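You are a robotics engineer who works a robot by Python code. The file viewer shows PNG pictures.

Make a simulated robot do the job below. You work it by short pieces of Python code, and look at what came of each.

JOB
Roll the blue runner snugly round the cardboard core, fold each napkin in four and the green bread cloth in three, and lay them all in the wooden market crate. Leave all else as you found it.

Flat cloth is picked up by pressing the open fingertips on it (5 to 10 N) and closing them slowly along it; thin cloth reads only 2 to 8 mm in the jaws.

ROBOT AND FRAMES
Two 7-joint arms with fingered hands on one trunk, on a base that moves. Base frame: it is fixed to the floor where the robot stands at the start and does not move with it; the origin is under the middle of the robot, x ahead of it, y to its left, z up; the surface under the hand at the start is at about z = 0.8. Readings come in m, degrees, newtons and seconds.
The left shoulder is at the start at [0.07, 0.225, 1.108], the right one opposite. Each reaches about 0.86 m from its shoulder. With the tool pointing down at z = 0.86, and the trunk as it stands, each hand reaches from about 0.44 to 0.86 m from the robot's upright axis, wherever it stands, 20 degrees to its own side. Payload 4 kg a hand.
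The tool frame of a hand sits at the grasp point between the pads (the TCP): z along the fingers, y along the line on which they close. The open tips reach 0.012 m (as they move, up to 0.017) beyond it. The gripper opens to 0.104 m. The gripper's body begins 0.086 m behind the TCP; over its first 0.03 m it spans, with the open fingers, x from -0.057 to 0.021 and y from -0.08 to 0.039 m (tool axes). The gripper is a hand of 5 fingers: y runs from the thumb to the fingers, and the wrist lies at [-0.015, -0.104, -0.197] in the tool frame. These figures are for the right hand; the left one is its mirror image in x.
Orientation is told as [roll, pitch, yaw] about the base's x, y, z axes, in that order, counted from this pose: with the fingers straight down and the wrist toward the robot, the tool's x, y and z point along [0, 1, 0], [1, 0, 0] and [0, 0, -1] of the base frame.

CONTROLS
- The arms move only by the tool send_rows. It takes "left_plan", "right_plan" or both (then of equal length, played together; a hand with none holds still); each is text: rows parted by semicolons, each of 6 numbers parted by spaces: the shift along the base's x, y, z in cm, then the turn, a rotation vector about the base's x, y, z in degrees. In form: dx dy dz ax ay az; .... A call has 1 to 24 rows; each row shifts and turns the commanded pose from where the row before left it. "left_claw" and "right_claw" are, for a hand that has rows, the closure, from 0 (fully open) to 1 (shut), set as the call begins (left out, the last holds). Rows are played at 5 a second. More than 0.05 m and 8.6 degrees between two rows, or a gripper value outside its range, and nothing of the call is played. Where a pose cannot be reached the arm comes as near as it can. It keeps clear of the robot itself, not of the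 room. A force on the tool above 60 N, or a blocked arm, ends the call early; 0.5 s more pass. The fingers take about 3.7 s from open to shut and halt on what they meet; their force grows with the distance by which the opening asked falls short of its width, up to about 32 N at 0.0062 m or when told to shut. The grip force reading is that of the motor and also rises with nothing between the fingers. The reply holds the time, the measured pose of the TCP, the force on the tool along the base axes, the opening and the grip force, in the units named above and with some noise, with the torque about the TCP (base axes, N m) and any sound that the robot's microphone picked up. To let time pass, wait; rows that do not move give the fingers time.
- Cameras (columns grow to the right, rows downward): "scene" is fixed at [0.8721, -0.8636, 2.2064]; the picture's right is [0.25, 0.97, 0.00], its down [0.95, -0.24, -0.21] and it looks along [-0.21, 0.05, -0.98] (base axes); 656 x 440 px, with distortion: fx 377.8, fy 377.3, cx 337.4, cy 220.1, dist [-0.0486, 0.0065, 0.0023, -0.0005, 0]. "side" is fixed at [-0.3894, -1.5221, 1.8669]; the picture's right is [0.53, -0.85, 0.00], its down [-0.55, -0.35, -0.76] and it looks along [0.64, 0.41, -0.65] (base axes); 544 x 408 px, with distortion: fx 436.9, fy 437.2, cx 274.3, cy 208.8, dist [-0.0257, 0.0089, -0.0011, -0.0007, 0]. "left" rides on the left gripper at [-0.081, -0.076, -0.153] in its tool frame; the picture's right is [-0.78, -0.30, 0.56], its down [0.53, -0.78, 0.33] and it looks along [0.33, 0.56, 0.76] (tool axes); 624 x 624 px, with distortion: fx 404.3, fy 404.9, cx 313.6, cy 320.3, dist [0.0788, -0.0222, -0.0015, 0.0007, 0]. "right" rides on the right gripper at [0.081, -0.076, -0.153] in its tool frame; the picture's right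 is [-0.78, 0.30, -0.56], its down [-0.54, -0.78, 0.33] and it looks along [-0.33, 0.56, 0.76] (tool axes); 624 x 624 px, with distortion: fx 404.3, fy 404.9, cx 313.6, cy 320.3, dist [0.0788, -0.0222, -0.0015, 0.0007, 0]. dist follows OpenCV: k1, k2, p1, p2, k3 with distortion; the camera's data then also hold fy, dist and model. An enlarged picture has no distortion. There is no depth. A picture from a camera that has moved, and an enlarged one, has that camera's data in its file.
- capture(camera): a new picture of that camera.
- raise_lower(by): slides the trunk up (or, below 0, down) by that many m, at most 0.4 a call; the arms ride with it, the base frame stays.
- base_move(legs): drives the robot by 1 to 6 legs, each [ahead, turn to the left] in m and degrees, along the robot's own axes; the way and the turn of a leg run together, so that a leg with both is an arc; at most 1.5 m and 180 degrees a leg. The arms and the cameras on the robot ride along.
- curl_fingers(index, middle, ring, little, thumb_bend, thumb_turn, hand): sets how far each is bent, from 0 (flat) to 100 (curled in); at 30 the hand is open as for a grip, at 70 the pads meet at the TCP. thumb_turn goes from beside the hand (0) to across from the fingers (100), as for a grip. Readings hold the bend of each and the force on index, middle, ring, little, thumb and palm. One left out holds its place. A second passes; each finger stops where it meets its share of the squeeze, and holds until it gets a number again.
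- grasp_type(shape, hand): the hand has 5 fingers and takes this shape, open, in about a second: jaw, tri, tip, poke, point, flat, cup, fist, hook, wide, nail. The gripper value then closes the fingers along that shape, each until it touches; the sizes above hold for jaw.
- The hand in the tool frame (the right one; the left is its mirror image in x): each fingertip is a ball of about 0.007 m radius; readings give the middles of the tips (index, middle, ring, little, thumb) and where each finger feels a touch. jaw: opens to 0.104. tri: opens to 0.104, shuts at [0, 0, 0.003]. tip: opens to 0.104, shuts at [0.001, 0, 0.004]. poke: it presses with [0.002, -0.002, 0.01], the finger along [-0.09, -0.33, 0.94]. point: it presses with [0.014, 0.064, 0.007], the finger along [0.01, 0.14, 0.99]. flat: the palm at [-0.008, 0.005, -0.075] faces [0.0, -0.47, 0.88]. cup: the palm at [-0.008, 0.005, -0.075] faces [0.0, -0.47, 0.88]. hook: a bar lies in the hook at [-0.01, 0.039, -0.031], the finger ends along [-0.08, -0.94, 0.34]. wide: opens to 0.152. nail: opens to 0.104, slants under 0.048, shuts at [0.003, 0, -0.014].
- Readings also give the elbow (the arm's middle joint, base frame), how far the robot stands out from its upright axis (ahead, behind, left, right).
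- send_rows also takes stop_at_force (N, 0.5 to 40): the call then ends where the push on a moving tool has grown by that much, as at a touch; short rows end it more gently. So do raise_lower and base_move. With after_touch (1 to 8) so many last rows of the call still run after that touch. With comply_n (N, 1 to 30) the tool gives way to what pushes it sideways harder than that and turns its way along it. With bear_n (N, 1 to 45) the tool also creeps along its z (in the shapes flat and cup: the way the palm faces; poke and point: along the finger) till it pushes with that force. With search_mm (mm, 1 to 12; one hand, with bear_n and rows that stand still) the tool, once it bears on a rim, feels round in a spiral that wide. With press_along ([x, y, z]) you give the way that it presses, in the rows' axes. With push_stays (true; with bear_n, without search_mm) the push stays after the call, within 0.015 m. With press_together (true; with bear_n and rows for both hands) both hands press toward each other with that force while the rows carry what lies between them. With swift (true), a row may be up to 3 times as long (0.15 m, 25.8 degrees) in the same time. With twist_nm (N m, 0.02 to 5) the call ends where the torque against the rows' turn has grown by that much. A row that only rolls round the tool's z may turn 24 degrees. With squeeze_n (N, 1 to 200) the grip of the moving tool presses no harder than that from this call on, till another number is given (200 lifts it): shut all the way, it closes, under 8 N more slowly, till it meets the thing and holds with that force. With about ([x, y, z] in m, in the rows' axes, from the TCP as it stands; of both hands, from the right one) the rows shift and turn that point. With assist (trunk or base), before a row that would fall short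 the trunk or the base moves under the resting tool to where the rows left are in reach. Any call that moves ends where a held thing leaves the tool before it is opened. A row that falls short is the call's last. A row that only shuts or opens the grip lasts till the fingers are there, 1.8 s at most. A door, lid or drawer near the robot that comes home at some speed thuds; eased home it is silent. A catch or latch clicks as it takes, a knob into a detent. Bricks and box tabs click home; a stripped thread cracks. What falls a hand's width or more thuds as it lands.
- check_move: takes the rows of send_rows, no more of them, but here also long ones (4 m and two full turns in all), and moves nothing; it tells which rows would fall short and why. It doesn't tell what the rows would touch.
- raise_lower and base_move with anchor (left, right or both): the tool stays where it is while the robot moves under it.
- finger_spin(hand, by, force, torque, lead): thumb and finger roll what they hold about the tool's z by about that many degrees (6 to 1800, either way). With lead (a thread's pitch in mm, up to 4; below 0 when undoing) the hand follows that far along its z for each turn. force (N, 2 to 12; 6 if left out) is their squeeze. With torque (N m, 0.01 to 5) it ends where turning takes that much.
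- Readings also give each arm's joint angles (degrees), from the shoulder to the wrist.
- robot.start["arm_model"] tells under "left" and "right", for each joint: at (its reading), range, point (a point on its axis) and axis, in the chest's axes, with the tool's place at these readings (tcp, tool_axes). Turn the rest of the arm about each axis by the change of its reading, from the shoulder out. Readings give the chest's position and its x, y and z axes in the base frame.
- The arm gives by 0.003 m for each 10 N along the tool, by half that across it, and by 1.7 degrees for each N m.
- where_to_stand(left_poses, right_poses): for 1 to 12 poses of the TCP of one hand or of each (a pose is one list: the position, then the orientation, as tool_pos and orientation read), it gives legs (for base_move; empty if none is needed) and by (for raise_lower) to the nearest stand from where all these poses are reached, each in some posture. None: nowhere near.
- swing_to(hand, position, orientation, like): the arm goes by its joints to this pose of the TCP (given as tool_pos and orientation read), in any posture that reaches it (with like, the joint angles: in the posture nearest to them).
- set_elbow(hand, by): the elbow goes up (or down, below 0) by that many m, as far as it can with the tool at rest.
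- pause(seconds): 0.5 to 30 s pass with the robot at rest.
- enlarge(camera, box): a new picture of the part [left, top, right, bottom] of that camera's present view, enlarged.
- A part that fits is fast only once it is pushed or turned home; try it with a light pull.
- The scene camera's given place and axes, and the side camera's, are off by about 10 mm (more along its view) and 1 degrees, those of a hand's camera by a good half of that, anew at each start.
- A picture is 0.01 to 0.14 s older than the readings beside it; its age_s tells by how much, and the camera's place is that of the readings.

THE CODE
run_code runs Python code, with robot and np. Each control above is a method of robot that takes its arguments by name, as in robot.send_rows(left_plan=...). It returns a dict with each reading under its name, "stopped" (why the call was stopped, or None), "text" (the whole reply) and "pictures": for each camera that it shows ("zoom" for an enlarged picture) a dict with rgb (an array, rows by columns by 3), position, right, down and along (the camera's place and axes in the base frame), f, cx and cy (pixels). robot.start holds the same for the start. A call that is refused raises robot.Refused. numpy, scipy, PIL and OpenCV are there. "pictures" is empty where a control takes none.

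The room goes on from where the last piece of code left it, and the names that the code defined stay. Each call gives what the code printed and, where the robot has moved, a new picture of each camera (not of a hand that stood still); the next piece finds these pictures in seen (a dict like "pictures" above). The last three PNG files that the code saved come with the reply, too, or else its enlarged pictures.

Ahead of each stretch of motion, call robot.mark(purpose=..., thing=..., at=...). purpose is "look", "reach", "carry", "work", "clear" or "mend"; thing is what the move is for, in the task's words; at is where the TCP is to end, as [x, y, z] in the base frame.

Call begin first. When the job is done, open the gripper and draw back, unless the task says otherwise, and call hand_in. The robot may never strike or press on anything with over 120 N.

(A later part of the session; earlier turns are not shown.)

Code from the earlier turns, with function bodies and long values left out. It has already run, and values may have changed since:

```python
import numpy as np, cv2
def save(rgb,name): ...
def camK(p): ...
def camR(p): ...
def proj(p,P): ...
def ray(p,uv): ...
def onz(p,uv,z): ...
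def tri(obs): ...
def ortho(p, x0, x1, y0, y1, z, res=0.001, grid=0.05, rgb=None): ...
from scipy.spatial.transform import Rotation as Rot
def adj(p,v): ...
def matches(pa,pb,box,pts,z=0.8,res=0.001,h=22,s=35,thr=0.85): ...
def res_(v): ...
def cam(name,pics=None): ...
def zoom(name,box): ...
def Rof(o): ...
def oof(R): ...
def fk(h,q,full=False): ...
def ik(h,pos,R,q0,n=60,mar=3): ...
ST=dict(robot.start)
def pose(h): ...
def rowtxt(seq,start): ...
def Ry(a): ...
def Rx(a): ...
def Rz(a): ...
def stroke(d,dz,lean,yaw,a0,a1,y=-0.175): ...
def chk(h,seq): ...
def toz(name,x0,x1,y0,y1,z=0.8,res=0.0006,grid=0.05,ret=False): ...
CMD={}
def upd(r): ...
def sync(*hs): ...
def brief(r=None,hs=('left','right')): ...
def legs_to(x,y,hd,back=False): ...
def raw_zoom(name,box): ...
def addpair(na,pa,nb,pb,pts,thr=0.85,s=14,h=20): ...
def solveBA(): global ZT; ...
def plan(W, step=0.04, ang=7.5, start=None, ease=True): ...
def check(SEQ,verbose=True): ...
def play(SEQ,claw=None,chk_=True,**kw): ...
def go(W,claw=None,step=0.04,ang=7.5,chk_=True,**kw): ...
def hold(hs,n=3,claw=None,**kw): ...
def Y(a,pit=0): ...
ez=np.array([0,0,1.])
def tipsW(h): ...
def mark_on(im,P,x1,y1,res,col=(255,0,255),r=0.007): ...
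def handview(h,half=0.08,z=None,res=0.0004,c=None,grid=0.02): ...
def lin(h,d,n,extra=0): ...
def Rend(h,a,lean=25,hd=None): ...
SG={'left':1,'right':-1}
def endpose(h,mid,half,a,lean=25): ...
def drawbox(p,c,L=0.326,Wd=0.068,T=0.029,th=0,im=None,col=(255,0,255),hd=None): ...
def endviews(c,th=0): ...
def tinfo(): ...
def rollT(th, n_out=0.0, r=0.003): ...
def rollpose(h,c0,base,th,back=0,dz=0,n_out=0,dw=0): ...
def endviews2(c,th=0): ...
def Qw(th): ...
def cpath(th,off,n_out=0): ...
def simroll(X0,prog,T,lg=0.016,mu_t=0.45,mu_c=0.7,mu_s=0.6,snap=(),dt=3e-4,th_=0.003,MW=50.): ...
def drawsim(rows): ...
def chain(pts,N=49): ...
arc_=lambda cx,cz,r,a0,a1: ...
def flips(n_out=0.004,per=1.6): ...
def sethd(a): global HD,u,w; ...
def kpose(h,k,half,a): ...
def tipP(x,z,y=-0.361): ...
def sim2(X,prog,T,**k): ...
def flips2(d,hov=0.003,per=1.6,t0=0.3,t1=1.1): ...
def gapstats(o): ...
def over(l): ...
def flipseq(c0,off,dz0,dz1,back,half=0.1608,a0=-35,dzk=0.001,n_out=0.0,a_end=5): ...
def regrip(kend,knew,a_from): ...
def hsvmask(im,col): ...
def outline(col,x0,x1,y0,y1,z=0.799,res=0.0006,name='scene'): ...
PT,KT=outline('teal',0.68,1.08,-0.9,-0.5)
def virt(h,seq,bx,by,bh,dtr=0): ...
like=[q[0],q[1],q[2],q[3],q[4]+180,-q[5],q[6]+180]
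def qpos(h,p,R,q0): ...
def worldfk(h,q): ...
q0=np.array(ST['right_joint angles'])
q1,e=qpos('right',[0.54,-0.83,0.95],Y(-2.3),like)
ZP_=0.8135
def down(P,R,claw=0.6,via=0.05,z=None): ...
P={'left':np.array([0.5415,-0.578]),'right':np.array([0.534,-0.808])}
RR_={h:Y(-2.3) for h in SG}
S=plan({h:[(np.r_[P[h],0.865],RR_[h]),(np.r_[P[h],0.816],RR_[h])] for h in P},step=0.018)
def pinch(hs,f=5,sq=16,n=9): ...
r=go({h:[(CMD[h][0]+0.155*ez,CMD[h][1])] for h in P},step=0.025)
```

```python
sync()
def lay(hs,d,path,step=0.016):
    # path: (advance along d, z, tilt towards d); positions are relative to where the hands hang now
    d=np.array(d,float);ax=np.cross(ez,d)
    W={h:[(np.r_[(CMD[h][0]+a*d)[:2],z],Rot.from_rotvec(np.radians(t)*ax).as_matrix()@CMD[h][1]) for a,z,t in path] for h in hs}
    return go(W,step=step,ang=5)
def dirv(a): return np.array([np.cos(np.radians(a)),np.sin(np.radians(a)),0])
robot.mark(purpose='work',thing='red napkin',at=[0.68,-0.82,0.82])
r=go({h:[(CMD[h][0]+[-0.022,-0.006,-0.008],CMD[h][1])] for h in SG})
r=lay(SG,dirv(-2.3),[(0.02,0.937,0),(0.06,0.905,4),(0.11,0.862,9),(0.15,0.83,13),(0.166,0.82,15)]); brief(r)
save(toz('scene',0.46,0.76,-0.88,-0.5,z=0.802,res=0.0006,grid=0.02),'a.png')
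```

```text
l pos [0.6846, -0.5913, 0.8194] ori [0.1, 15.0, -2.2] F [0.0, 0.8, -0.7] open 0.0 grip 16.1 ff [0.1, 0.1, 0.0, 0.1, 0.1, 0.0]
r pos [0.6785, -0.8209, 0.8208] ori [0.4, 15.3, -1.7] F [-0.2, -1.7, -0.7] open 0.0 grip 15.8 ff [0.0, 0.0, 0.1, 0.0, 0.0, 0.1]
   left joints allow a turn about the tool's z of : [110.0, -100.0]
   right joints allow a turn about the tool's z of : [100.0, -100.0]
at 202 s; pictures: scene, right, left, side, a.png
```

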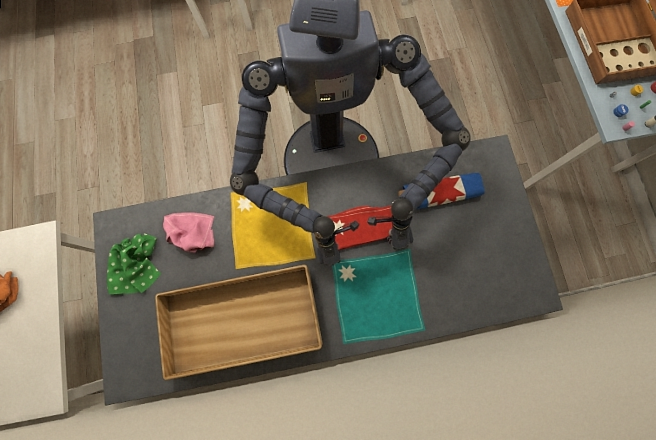

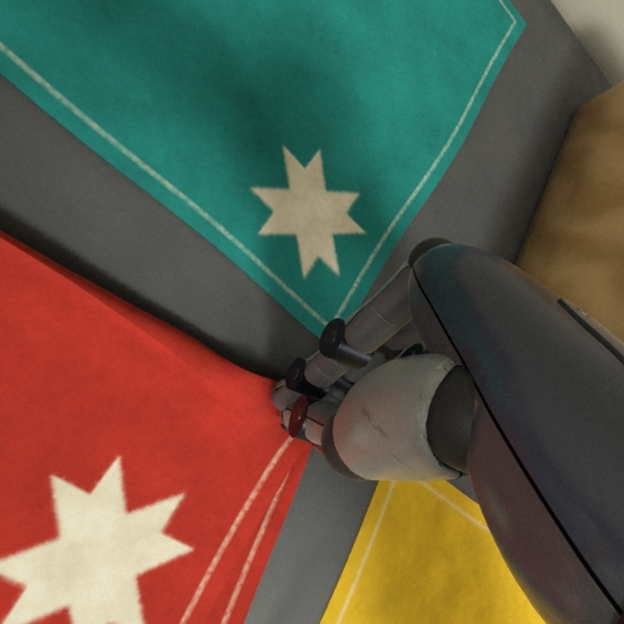

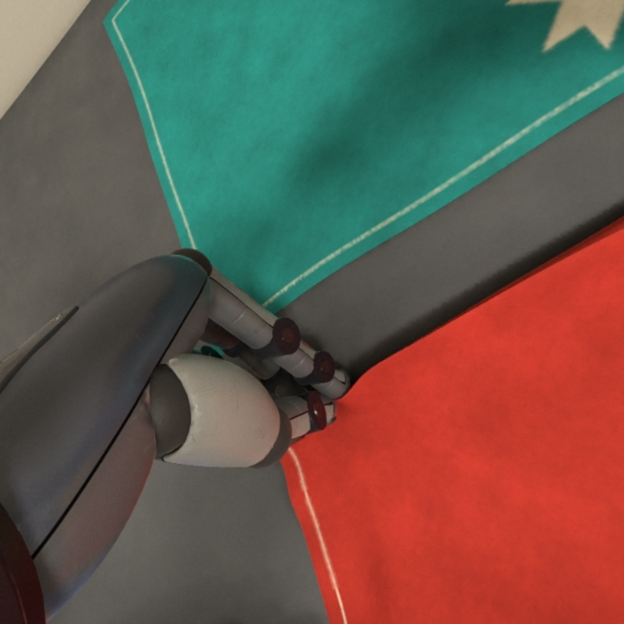

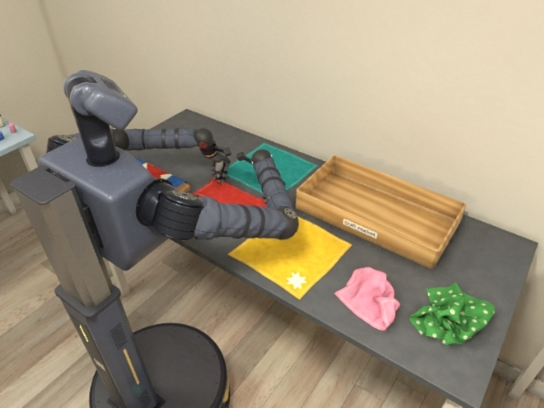

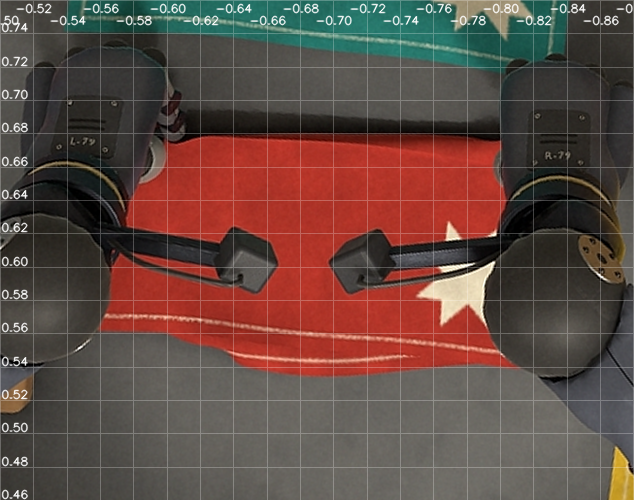

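```python
robot.mark(purpose='clear',thing='red napkin',at=[0.66,-0.84,0.93])
def release(hs,d,claw=0.6,n=4,up=0.008):
    return play({h:lin(h,np.array(d)*0.006+up*ez,n) for h in hs},claw=claw,chk_=False)
r=release(SG,dirv(-2.3))
W={'left':[(CMD['left'][0]+[0.006,0,0.035],CMD['left'][1]),(np.array([0.62,-0.52,0.92]),Y(-50))],'right':[(CMD['right'][0]+[0.006,0,0.035],CMD['right'][1]),(np.array([0.64,-0.86,0.93]),Y(50))]}
r=go(W); brief(r)
save(toz('scene',0.48,0.74,-0.88,-0.5,z=0.803,res=0.0005,grid=0.02),'a.png')
```

```text
l pos [0.6201, -0.5213, 0.9199] ori [0.3, 0.1, -49.9] F [0.5, -1.1, 0.1] open 0.0413 grip 0.1 ff [0.1, 0.0, 0.0, 0.1, 0.0, 0.0]
r pos [0.6407, -0.8601, 0.9304] ori [-0.1, -0.1, 50.0] F [0.9, -0.7, -0.3] open 0.0409 grip 0.0 ff [0.0, 0.0, 0.0, 0.0, 0.0, 0.0]
   left joints allow a turn about the tool's z of : [180.0, -150.0]
   right joints allow a turn about the tool's z of : [170.0, -160.0]
at 206 s; pictures: scene, right, left, side, a.png
```

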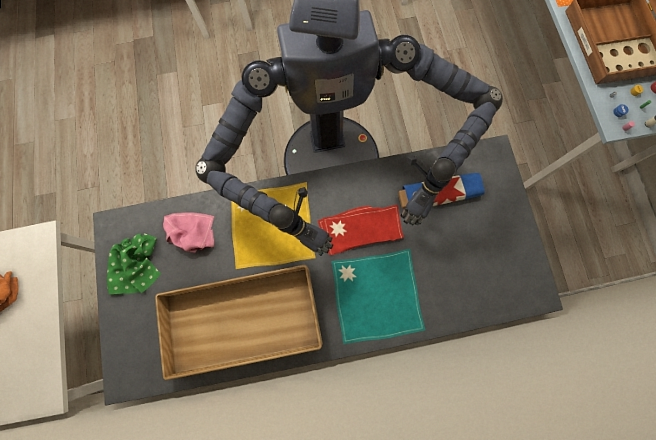

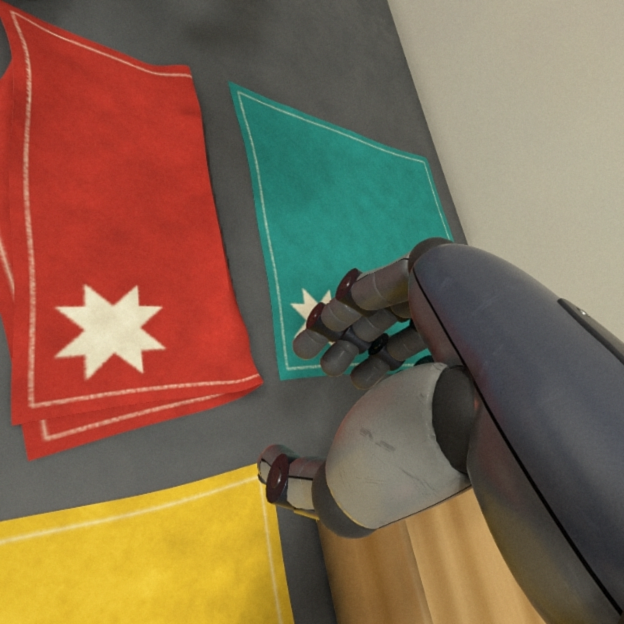

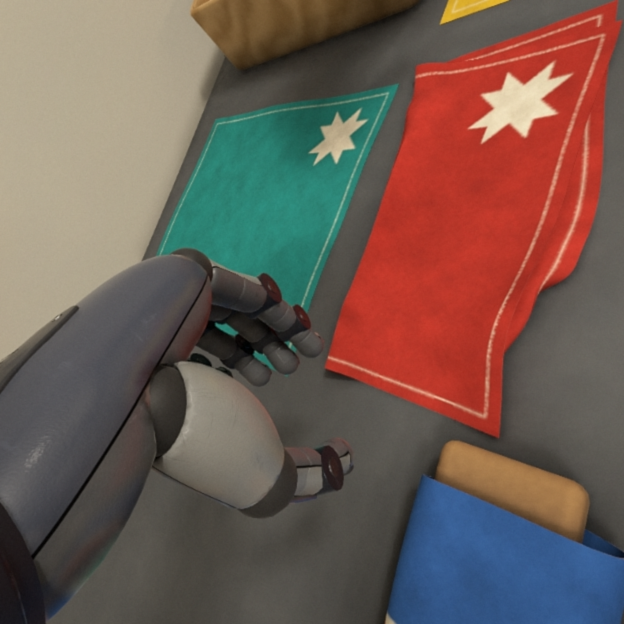

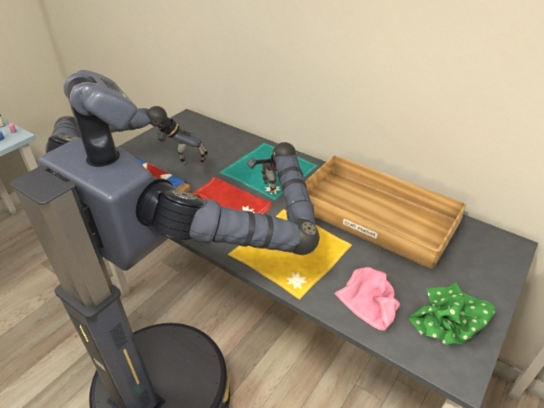

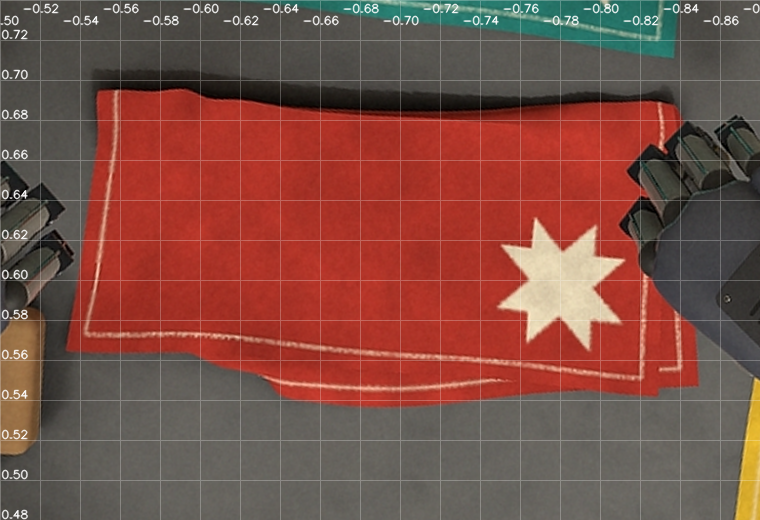

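```python
save(zoom('left',[310,190,610,490])['rgb'],'a.png')
save(zoom('right',[0,0,300,300])['rgb'],'b.png')
save(zoom('side',[185,170,275,237])['rgb'],'c.png')
```

```text
at 206 s; pictures: a.png, b.png, c.png
```

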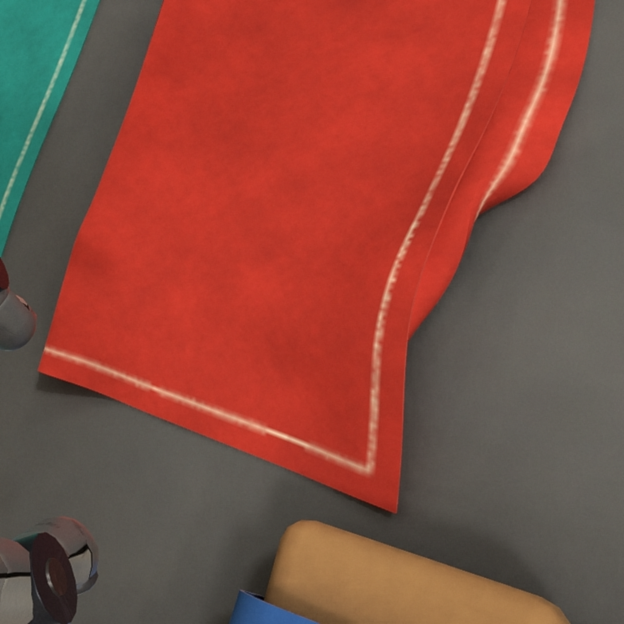

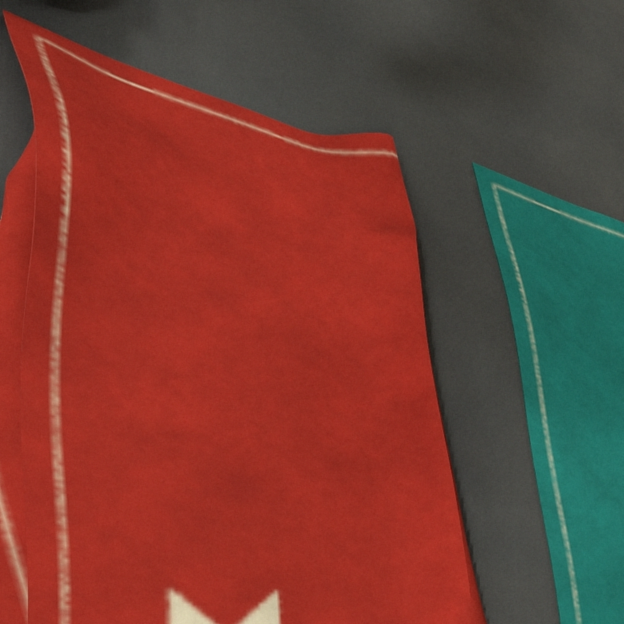

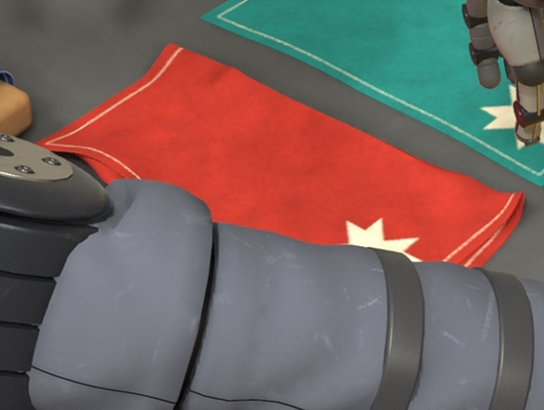

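```python
P={'left':np.array([0.574,-0.688]),'right':np.array([0.672,-0.692])};RR_={'left':Y(-92),'right':Y(88)}
robot.mark(purpose='reach',thing='red napkin',at=[0.672,-0.692,0.816])
S=plan({h:[(np.r_[P[h]+[0,0.015*SG[h]],0.87],RR_[h]),(np.r_[P[h],0.8175],RR_[h])] for h in P},step=0.03)
r=play(S,claw=0.55); brief(r)
r=pinch(['left','right'],n=10)
robot.mark(purpose='work',thing='red napkin',at=[0.53,-0.59,0.965])
r=go({h:[(CMD[h][0]+[-0.005,0,0.09],CMD[h][1]),(CMD[h][0]+[-0.06,0.04,0.165],CMD[h][1]),(CMD[h][0]+[-0.14,0.10,0.165],CMD[h][1])] for h in P},step=0.025); brief(r)
save(zoom('scene',[320,140,430,250])['rgb'],'a.png')
```

```text
l pos [0.574, -0.6889, 0.8174] ori [0.1, 0.1, -91.9] F [0.1, 0.5, 0.7] open 0.0452 grip 0.0 ff [0.0, 0.1, 0.1, 0.0, 0.0, 0.0]
r pos [0.6728, -0.6916, 0.818] ori [0.0, 0.1, 87.9] F [-0.4, -1.6, -0.2] open 0.0459 grip 0.0 ff [0.0, 0.0, 0.0, 0.0, 0.0, 0.0]
   left joints allow a turn about the tool's z of : [80.0, -120.0]
   right joints allow a turn about the tool's z of : [90.0, -40.0]
left z 0.8131 0.8137 open 0.0 grip 15.5 Fz 3.8 tips [[-0.0089, 0.0023, 0.0042], [0.0109, 0.0033, 0.0047], [0.0002, -0.0119, 0.0045]]
right z 0.8127 0.8141 open 0.0 grip 15.7 Fz 5.2 tips [[0.0061, 0.0053, 0.0056], [-0.0112, 0.001, 0.0043], [0.0022, -0.009, 0.0029]]
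l pos [0.4342, -0.5881, 0.9762] ori [0.1, 0.1, -91.9] F [1.4, -0.2, 0.1] open 0.0 grip 16.2 ff [0.0, 0.0, 0.1, 0.2, 0.0, 0.1]
r pos [0.5323, -0.5917, 0.9757] ori [0.0, 0.1, 87.8] F [-1.5, -0.9, 0.5] open 0.0 grip 16.2 ff [0.1, 0.0, 0.0, 0.0, 0.0, 0.0]
   left joints allow a turn about the tool's z of : [80.0, -20.0]
   right joints allow a turn about the tool's z of : [90.0, -120.0]
at 217 s; pictures: scene, right, left, side, a.png
```

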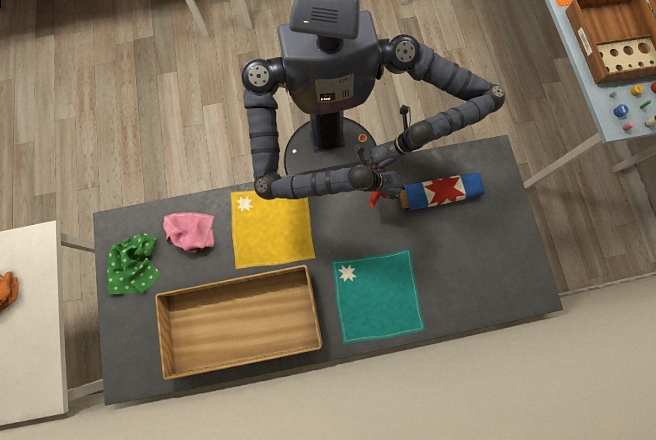

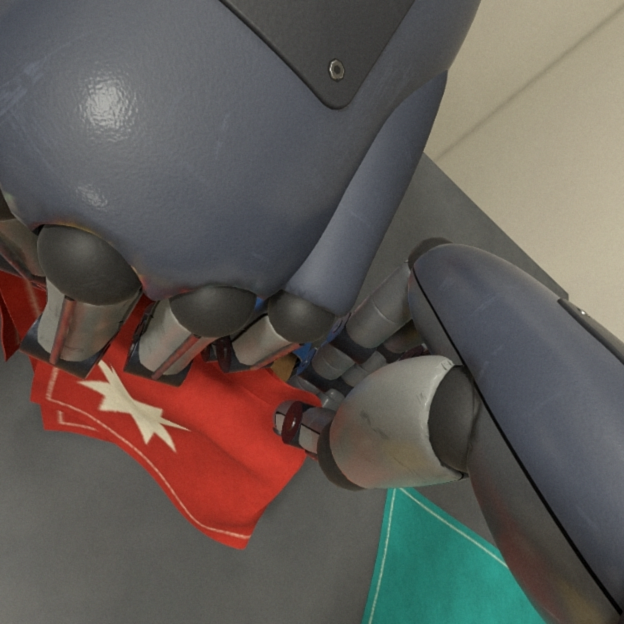

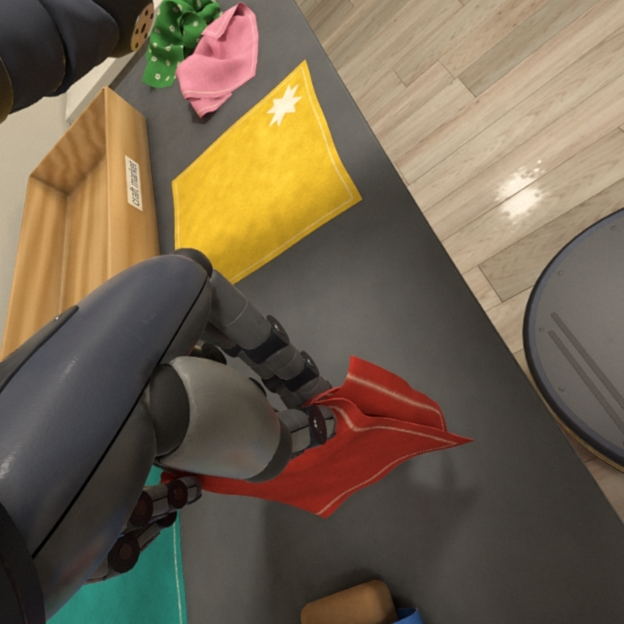

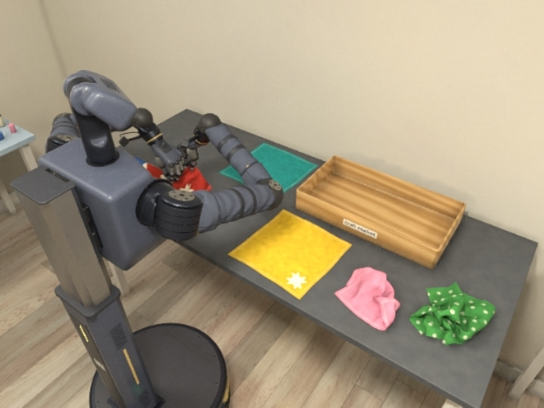

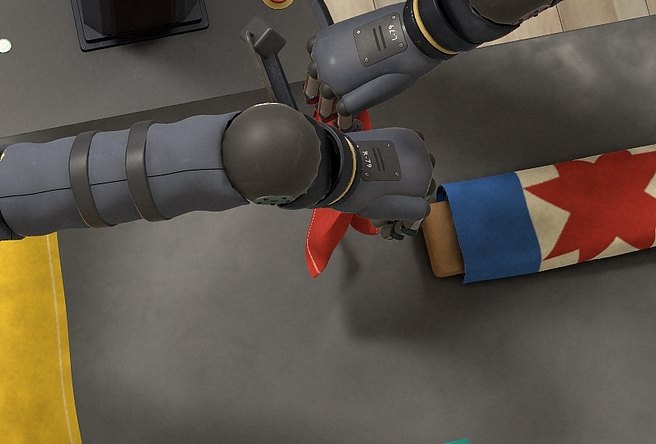

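```python
save(zoom('left',[280,330,490,540])['rgb'],'a.png')
save(zoom('right',[0,260,320,580])['rgb'],'b.png')
save(zoom('side',[155,150,225,203])['rgb'],'c.png')
```

```text
at 218 s; pictures: a.png, b.png, c.png
```

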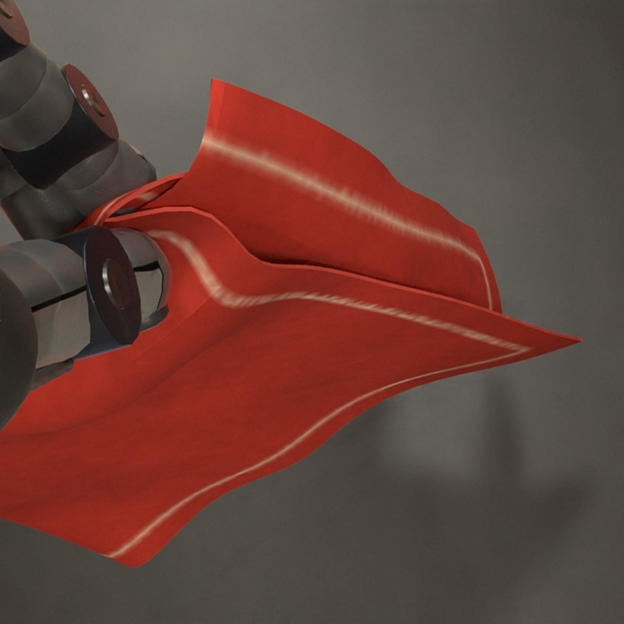

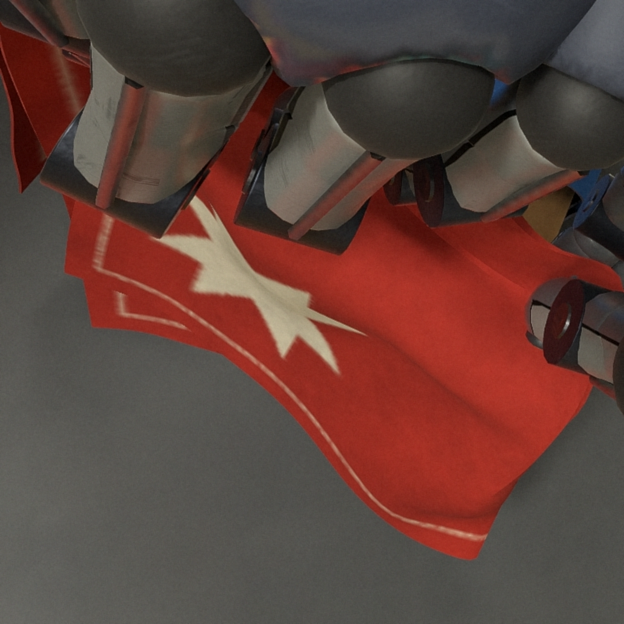

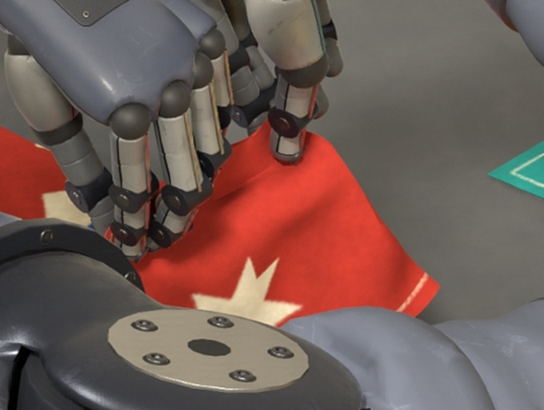

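```python
sync()
robot.mark(purpose='work',thing='red napkin',at=[0.525,-0.82,0.824])
LAY=[(0.008,0.952,0),(0.04,0.935,0),(0.095,0.914,3),(0.15,0.878,8),(0.205,0.838,13),(0.228,0.824,15)]
r=lay(SG,dirv(-92),LAY,step=0.018); brief(r)
r=release(SG,dirv(-92),claw=0.62)
robot.mark(purpose='clear',thing='red napkin',at=[0.72,-0.82,0.93])
W={'left':[(CMD['left'][0]+[0,-0.004,0.04],CMD['left'][1]),(np.array([0.50,-0.70,0.92]),Y(-70)),(np.array([0.72,-0.57,0.92]),Y(-20))],
   'right':[(CMD['right'][0]+[0,-0.004,0.04],CMD['right'][1]),(np.array([0.62,-0.84,0.93]),Y(60)),(np.array([0.76,-0.82,0.93]),Y(10))]}
r=go(W); brief(r)
```

```text
l pos [0.4261, -0.8165, 0.8237] ori [0.0, 15.1, -92.3] F [0.9, -0.2, 1.2] open 0.0 grip 16.2 ff [0.0, 0.0, 0.1, 0.1, 0.1, 0.0]
r pos [0.5237, -0.8196, 0.8236] ori [0.1, -15.1, 88.0] F [-0.5, 0.0, 0.7] open 0.0 grip 16.3 ff [0.0, 0.0, 0.0, 0.0, 0.0, 0.0]
   left joints allow a turn about the tool's z of : [80.0, -100.0]
   right joints allow a turn about the tool's z of : [90.0, -150.0]
l pos [0.7199, -0.5702, 0.9203] ori [-0.3, 0.0, -20.4] F [0.1, 0.2, 0.0] open 0.0389 grip 0.0 ff [0.0, 0.0, 0.1, 0.0, 0.0, 0.1]
r pos [0.7598, -0.8201, 0.9303] ori [0.2, -0.1, 10.3] F [-0.3, -1.5, 0.0] open 0.0403 grip 0.0 ff [0.1, 0.0, 0.0, 0.0, 0.1, 0.1]
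   left joints allow a turn about the tool's z of : [120.0, -150.0]
   right joints allow a turn about the tool's z of : [100.0, -80.0]
at 227 s; pictures: scene, right, left, side
```

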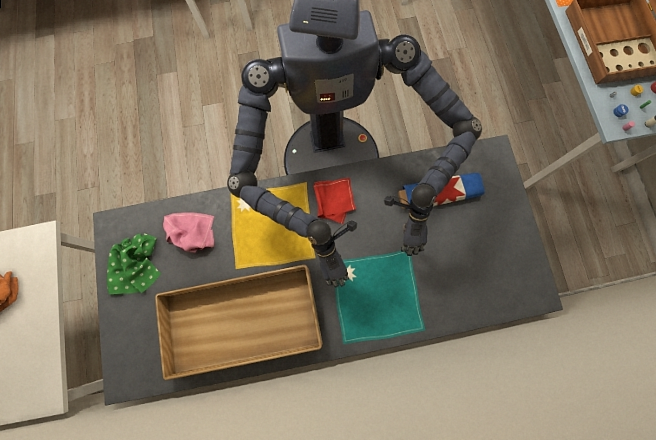

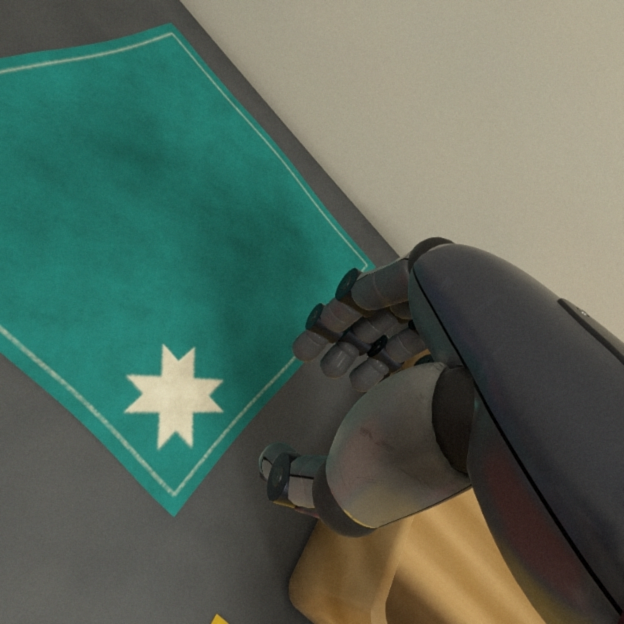

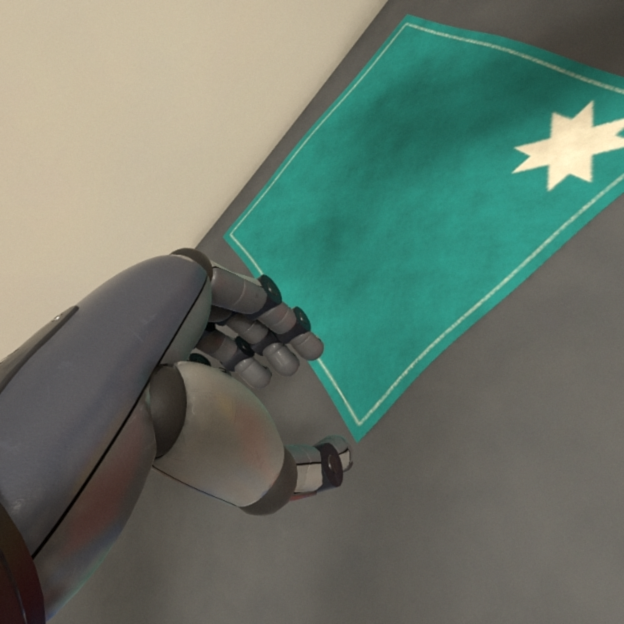

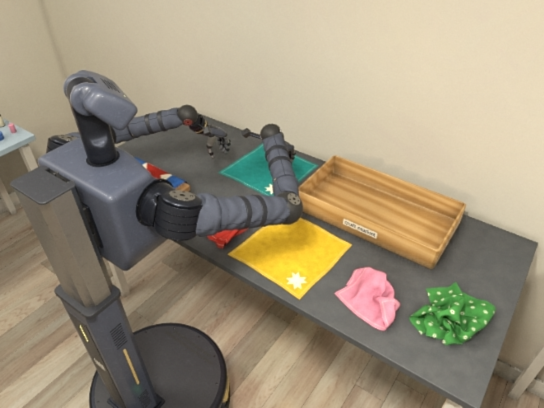

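```python
save(toz('scene',0.36,0.62,-0.88,-0.62,z=0.804,res=0.0004,grid=0.02),'a.png')
save(zoom('side',[200,215,255,255])['rgb'],'b.png')
```

```text
at 227 s; pictures: a.png, b.png
```

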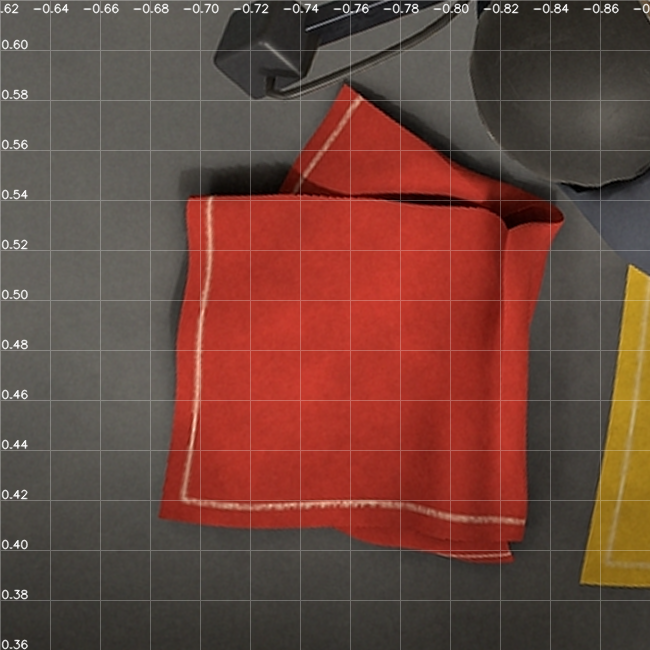

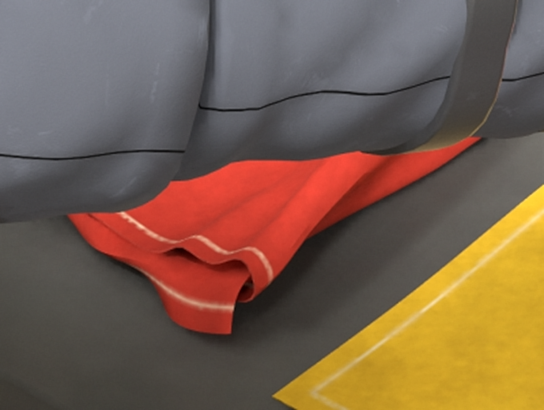

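```python
def midedges(Pc,K,f=0.5,inset=0.018):
    out={}
    L=K['NL']+(K['FL']-K['NL'])*f;R_=K['NR']+(K['FR']-K['NR'])*f;e=(L-R_)/np.linalg.norm(L-R_)
    out['left']=Pc[np.argmin(np.linalg.norm(Pc-L,axis=1))]-inset*e;out['right']=Pc[np.argmin(np.linalg.norm(Pc-R_,axis=1))]+inset*e
    return out,np.degrees(np.arctan2(-e[0],e[1]))
P,hd=midedges(PT,KT);print(P,hd)
robot.mark(purpose='reach',thing='teal napkin',at=list(np.r_[P['right'],0.813]))
r=upd(robot.raise_lower(by=-0.06)); sync()
RR_={h:Y(hd) for h in SG}
S=plan({h:[(np.r_[P[h]-[0.01,0],0.85],RR_[h]),(np.r_[P[h],0.8135],RR_[h])] for h in P},step=0.03)
r=play(S,claw=0.6); brief(r)
r=pinch(['left','right'])
e=dirv(hd+90)
robot.mark(purpose='work',thing='teal napkin',at=list(np.r_[P['right'],0.97]))
r=go({h:[(CMD[h][0]+SG[h]*0.003*e+0.05*ez,CMD[h][1]),(CMD[h][0]+SG[h]*0.004*e+0.165*ez,CMD[h][1])] for h in P},step=0.025); brief(r)
save(zoom('side',[215,110,325,192])['rgb'],'a.png')
```

```text
{'left': array([ 0.88971944, -0.57610149]), 'right': array([ 0.86108056, -0.83849851])} -5.996955104898414
l pos [0.8892, -0.5761, 0.8137] ori [0.2, -0.2, -5.7] F [0.7, -0.2, 2.2] open 0.0403 grip 0.0 ff [0.1, 0.0, 0.1, 0.1, 0.1, 0.0]
r pos [0.861, -0.8384, 0.8129] ori [-0.1, -0.1, -5.9] F [0.1, -1.0, -1.4] open 0.0416 grip 0.1 ff [0.0, 0.2, 0.0, 0.1, 0.0, 0.0]
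   left joints allow a turn about the tool's z of : [20.0, -30.0]
   right joints allow a turn about the tool's z of : [30.0, -40.0]
left z 0.8133 0.8137 open 0.0 grip 16.4 Fz 4.4 tips [[-0.0031, 0.0039, 0.0038], [0.0113, 0.0038, 0.0037], [0.0033, -0.0016, 0.0009]]
right z 0.8126 0.8121 open 0.0 grip 15.5 Fz 5.5 tips [[0.0036, 0.0026, 0.0043], [-0.0101, -0.0014, 0.0036], [-0.0007, -0.0031, 0.0013]]
l pos [0.8897, -0.572, 0.9752] ori [0.3, -0.1, -5.7] F [0.2, -0.6, -0.2] open 0.0 grip 16.1 ff [0.0, 0.0, 0.0, 0.0, 0.0, 0.1]
r pos [0.8607, -0.842, 0.9719] ori [-0.1, -0.2, -5.9] F [0.3, -0.8, 0.5] open 0.0 grip 2.8 ff [0.0, 0.0, 0.1, 0.1, 0.0, 0.1]
   left joints allow a turn about the tool's z of : [30.0, -40.0]
   right joints allow a turn about the tool's z of : [40.0, -40.0]
at 238 s; pictures: scene, right, left, side, a.png
```

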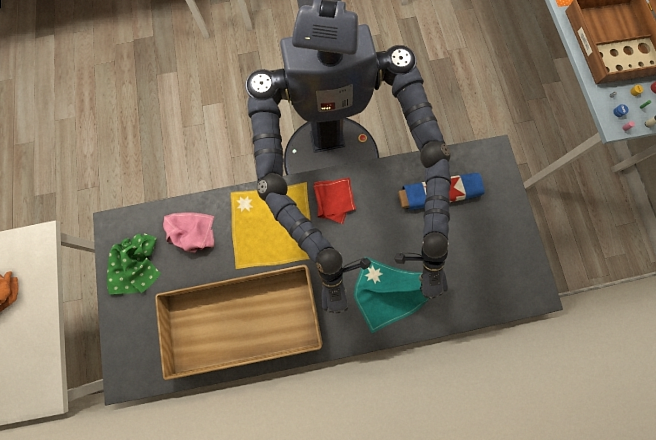

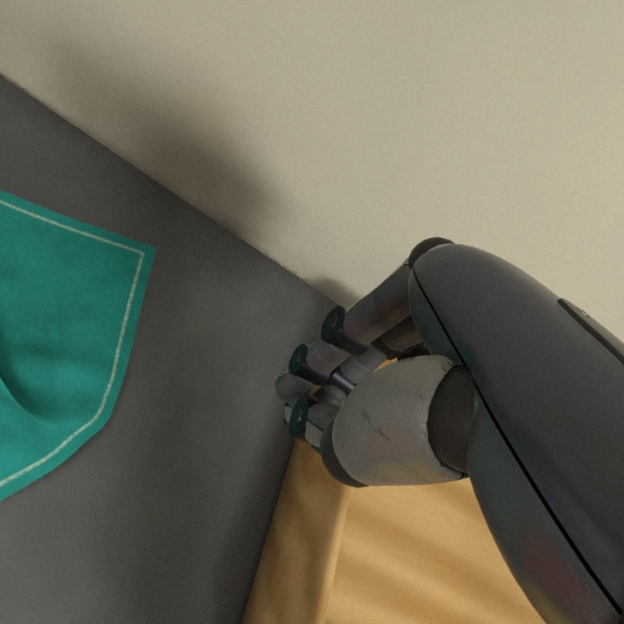

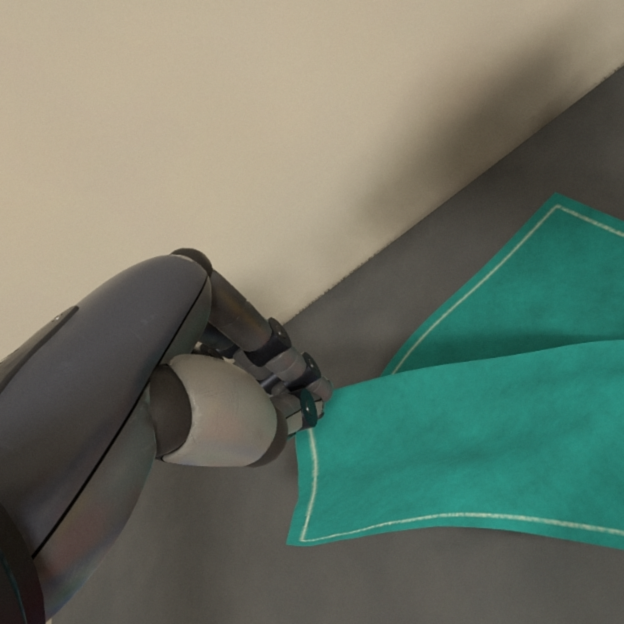

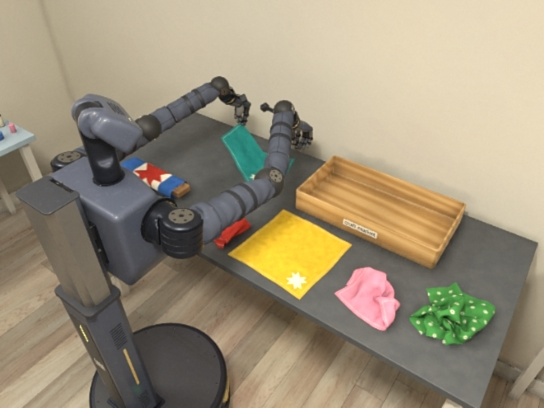

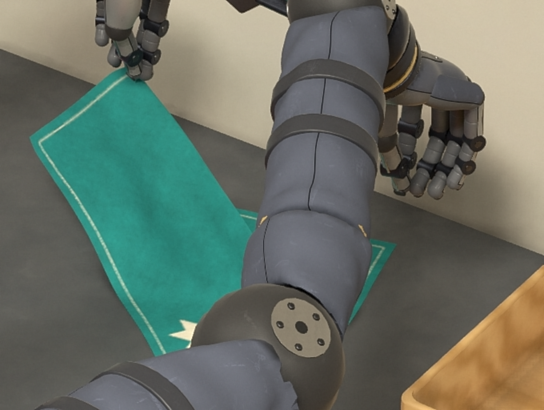

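```python
sync()
robot.mark(purpose='mend',thing='teal napkin',at=[0.89,-0.495,0.82])
RL=CMD['left'][1]
r=go({'left':[(np.array([0.888,-0.545,0.91]),RL),(np.array([0.888,-0.51,0.845]),RL),(np.array([0.888,-0.49,0.818]),RL)],
      'right':[(np.array([0.85,-0.842,0.96]),Y(-6)),(np.array([0.83,-0.84,0.94]),Y(-6)),(np.array([0.81,-0.84,0.92]),Y(-6))]},step=0.022,claw={'right':0.42}); brief(r)
save(toz('scene',0.66,1.08,-0.86,-0.42,z=0.799,res=0.0007,grid=0.02),'a.png')
```

```text
l pos [0.8878, -0.4905, 0.8182] ori [0.3, -0.1, -5.7] F [0.2, 0.0, 0.2] open 0.0 grip 15.0 ff [0.0, 0.0, 0.1, 0.0, 0.1, 0.0]
r pos [0.8099, -0.8395, 0.921] ori [-0.1, 0.1, -6.3] F [-0.4, -1.0, 0.2] open 0.0617 grip 0.1 ff [0.0, 0.0, 0.0, 0.0, 0.1, 0.1]
   left joints allow a turn about the tool's z of : [20.0, -50.0]
   right joints allow a turn about the tool's z of : [60.0, -70.0]
at 241 s; pictures: scene, right, left, side, a.png
```

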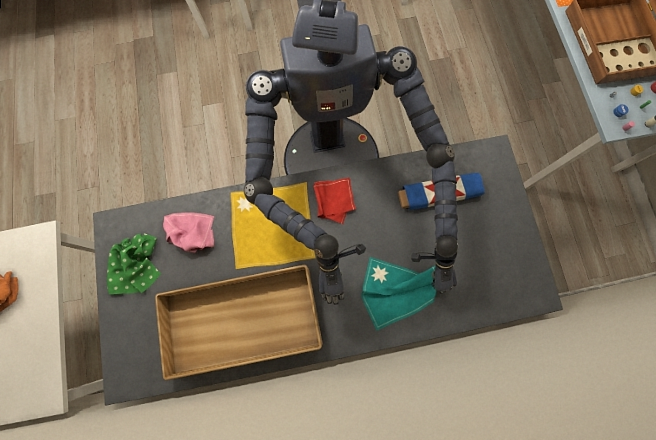

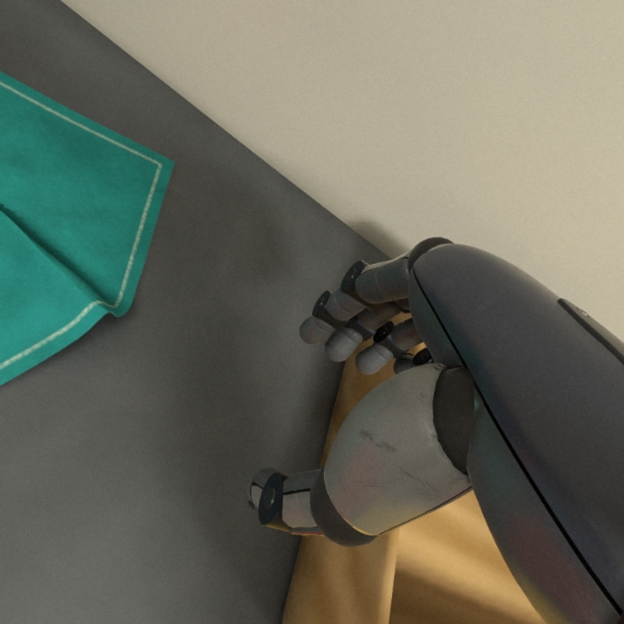

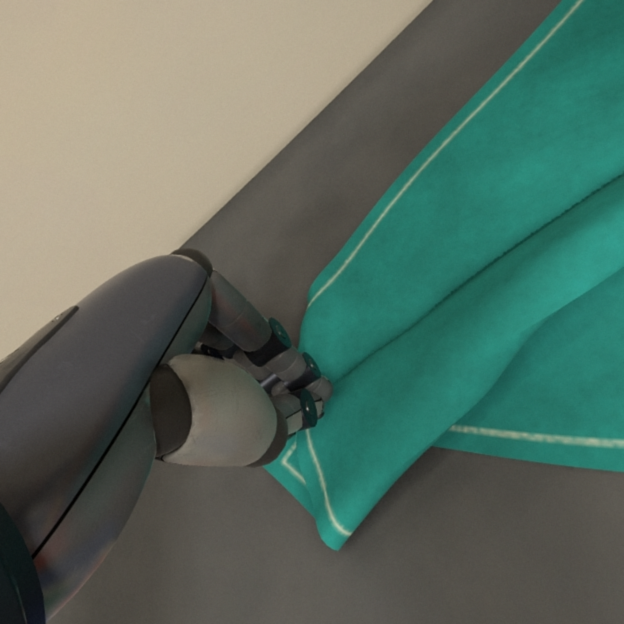

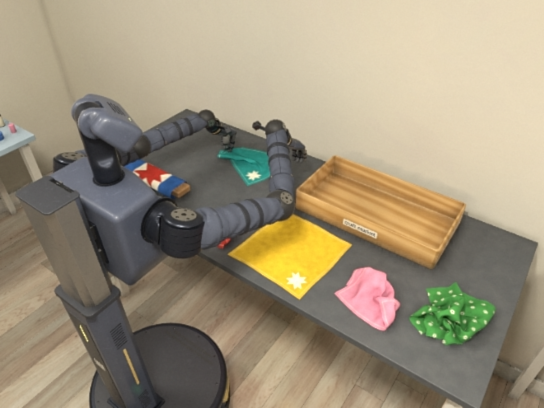

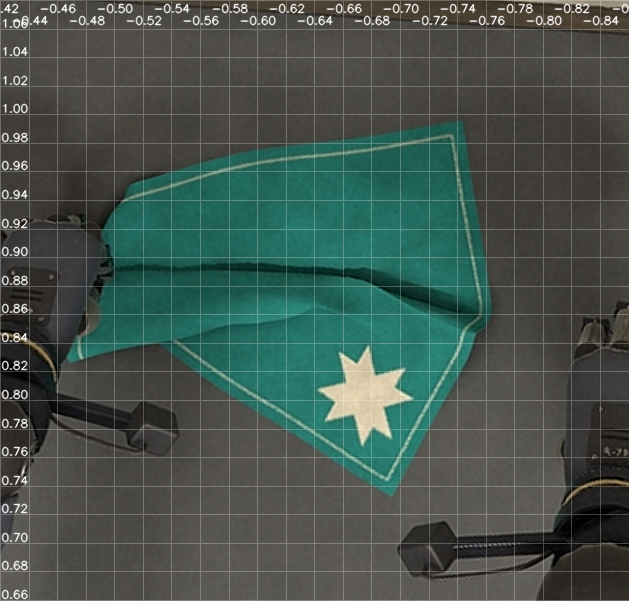

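```python
robot.mark(purpose='mend',thing='teal napkin',at=[0.859,-0.735,0.813])
Rr_=Y(-8)
r=go({'right':[(np.array([0.855,-0.745,0.87]),Rr_),(np.array([0.859,-0.735,0.8145]),Rr_)]},step=0.03)
r=pinch(['right'],sq=11,n=13)
robot.mark(purpose='work',thing='teal napkin',at=[0.85,-0.8,0.97])
r=go({'left':[(CMD['left'][0]+[0,0,0.045],CMD['left'][1])],'right':[(CMD['right'][0]+[0,0,0.05],CMD['right'][1])]},step=0.02); brief(r)
print(ST['left_fingertips'],ST['right_fingertips'])
```

```text
right z 0.8124 0.8128 open 0.0 grip 11.3 Fz 5.2 tips [[0.008, 0.0018, 0.0038], [-0.0111, 0.0029, 0.0038], [-0.0003, -0.0095, 0.004]]
l pos [0.8883, -0.4901, 0.8636] ori [0.2, -0.1, -5.7] F [0.5, -1.4, 0.3] open 0.0 grip 15.7 ff [0.0, 0.0, 0.0, 0.0, 0.0, 0.0]
r pos [0.8595, -0.7346, 0.8601] ori [-0.1, 0.2, -8.5] F [-0.3, -0.2, -0.5] open 0.0 grip 11.5 ff [0.1, 0.0, 0.1, 0.0, 0.0, 0.0]
   left joints allow a turn about the tool's z of : [30.0, -50.0]
   right joints allow a turn about the tool's z of : [10.0, -40.0]
[[-0.0031, 0.0039, 0.0038], [0.0113, 0.0038, 0.0037], [0.0279, 0.0003, -0.0005], [0.0436, 0.0017, -0.0124], [0.0044, -0.0008, 0.0006]] [[0.008, 0.0018, 0.0038], [-0.0111, 0.003, 0.004], [-0.0279, -0.0001, 0.0003], [-0.0417, 0.0022, -0.0124], [-0.0001, -0.0096, 0.0032]]
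at 251 s; pictures: scene, right, left, side
```

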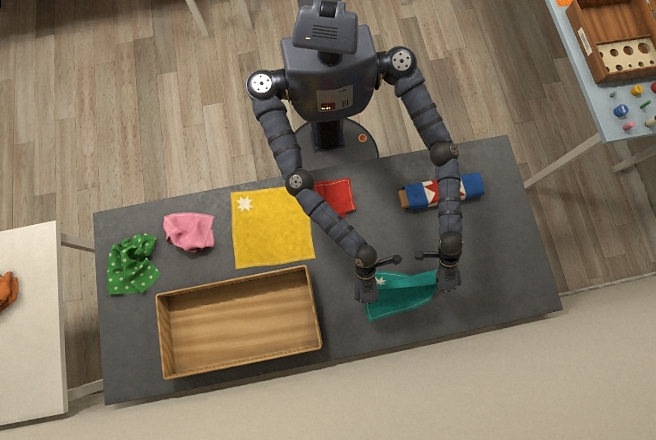

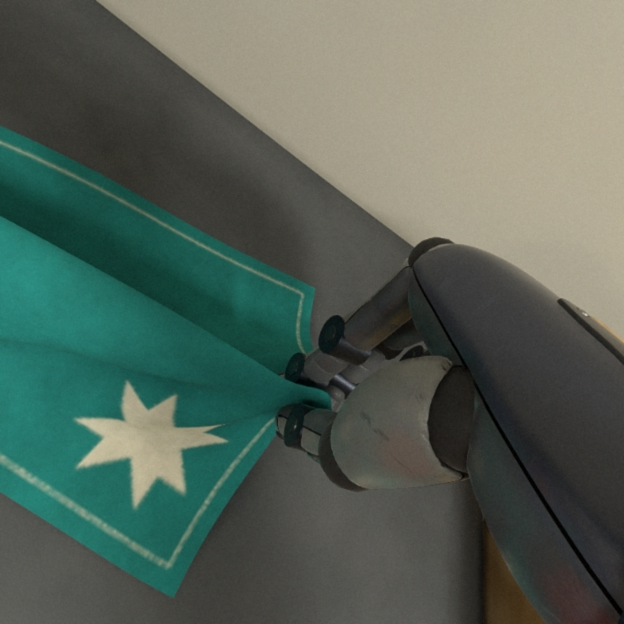

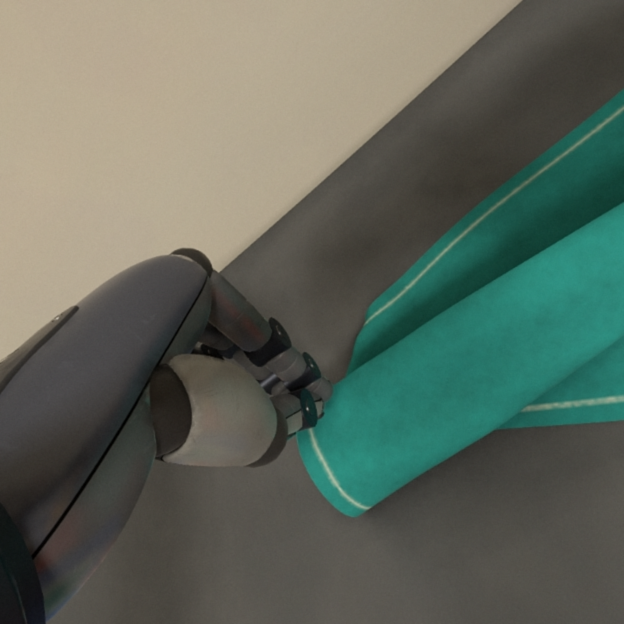

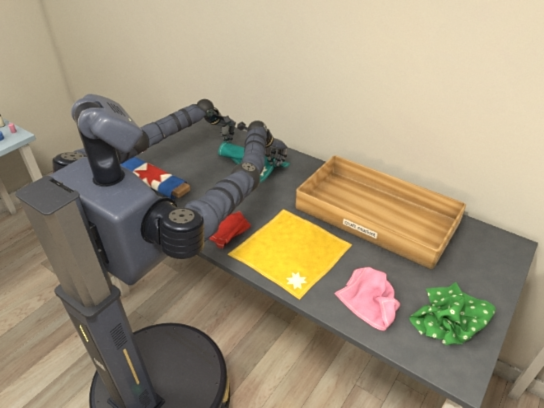

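```python
sync()
r=go({'left':[(np.array([0.885,-0.51,0.94]),Y(-5)),(np.array([0.872,-0.562,0.98]),Y(-3))],'right':[(np.array([0.86,-0.757,0.925]),Y(-6)),(np.array([0.86,-0.812,0.962]),Y(-3))]},step=0.02); brief(r)
save(zoom('side',[215,110,325,192])['rgb'],'a.png')
```

```text
l pos [0.8717, -0.5622, 0.9792] ori [-0.1, 0.3, -3.1] F [0.1, -1.1, -0.6] open 0.0 grip 15.7 ff [0.1, 0.0, 0.0, 0.0, 0.0, 0.1]
r pos [0.86, -0.8127, 0.9623] ori [0.1, -0.1, -2.6] F [1.7, 0.0, 0.2] open 0.0 grip 11.0 ff [0.0, 0.0, 0.1, 0.1, 0.0, 0.1]
   left joints allow a turn about the tool's z of : [40.0, -50.0]
   right joints allow a turn about the tool's z of : [40.0, -40.0]
at 253 s; pictures: scene, right, left, side, a.png
```

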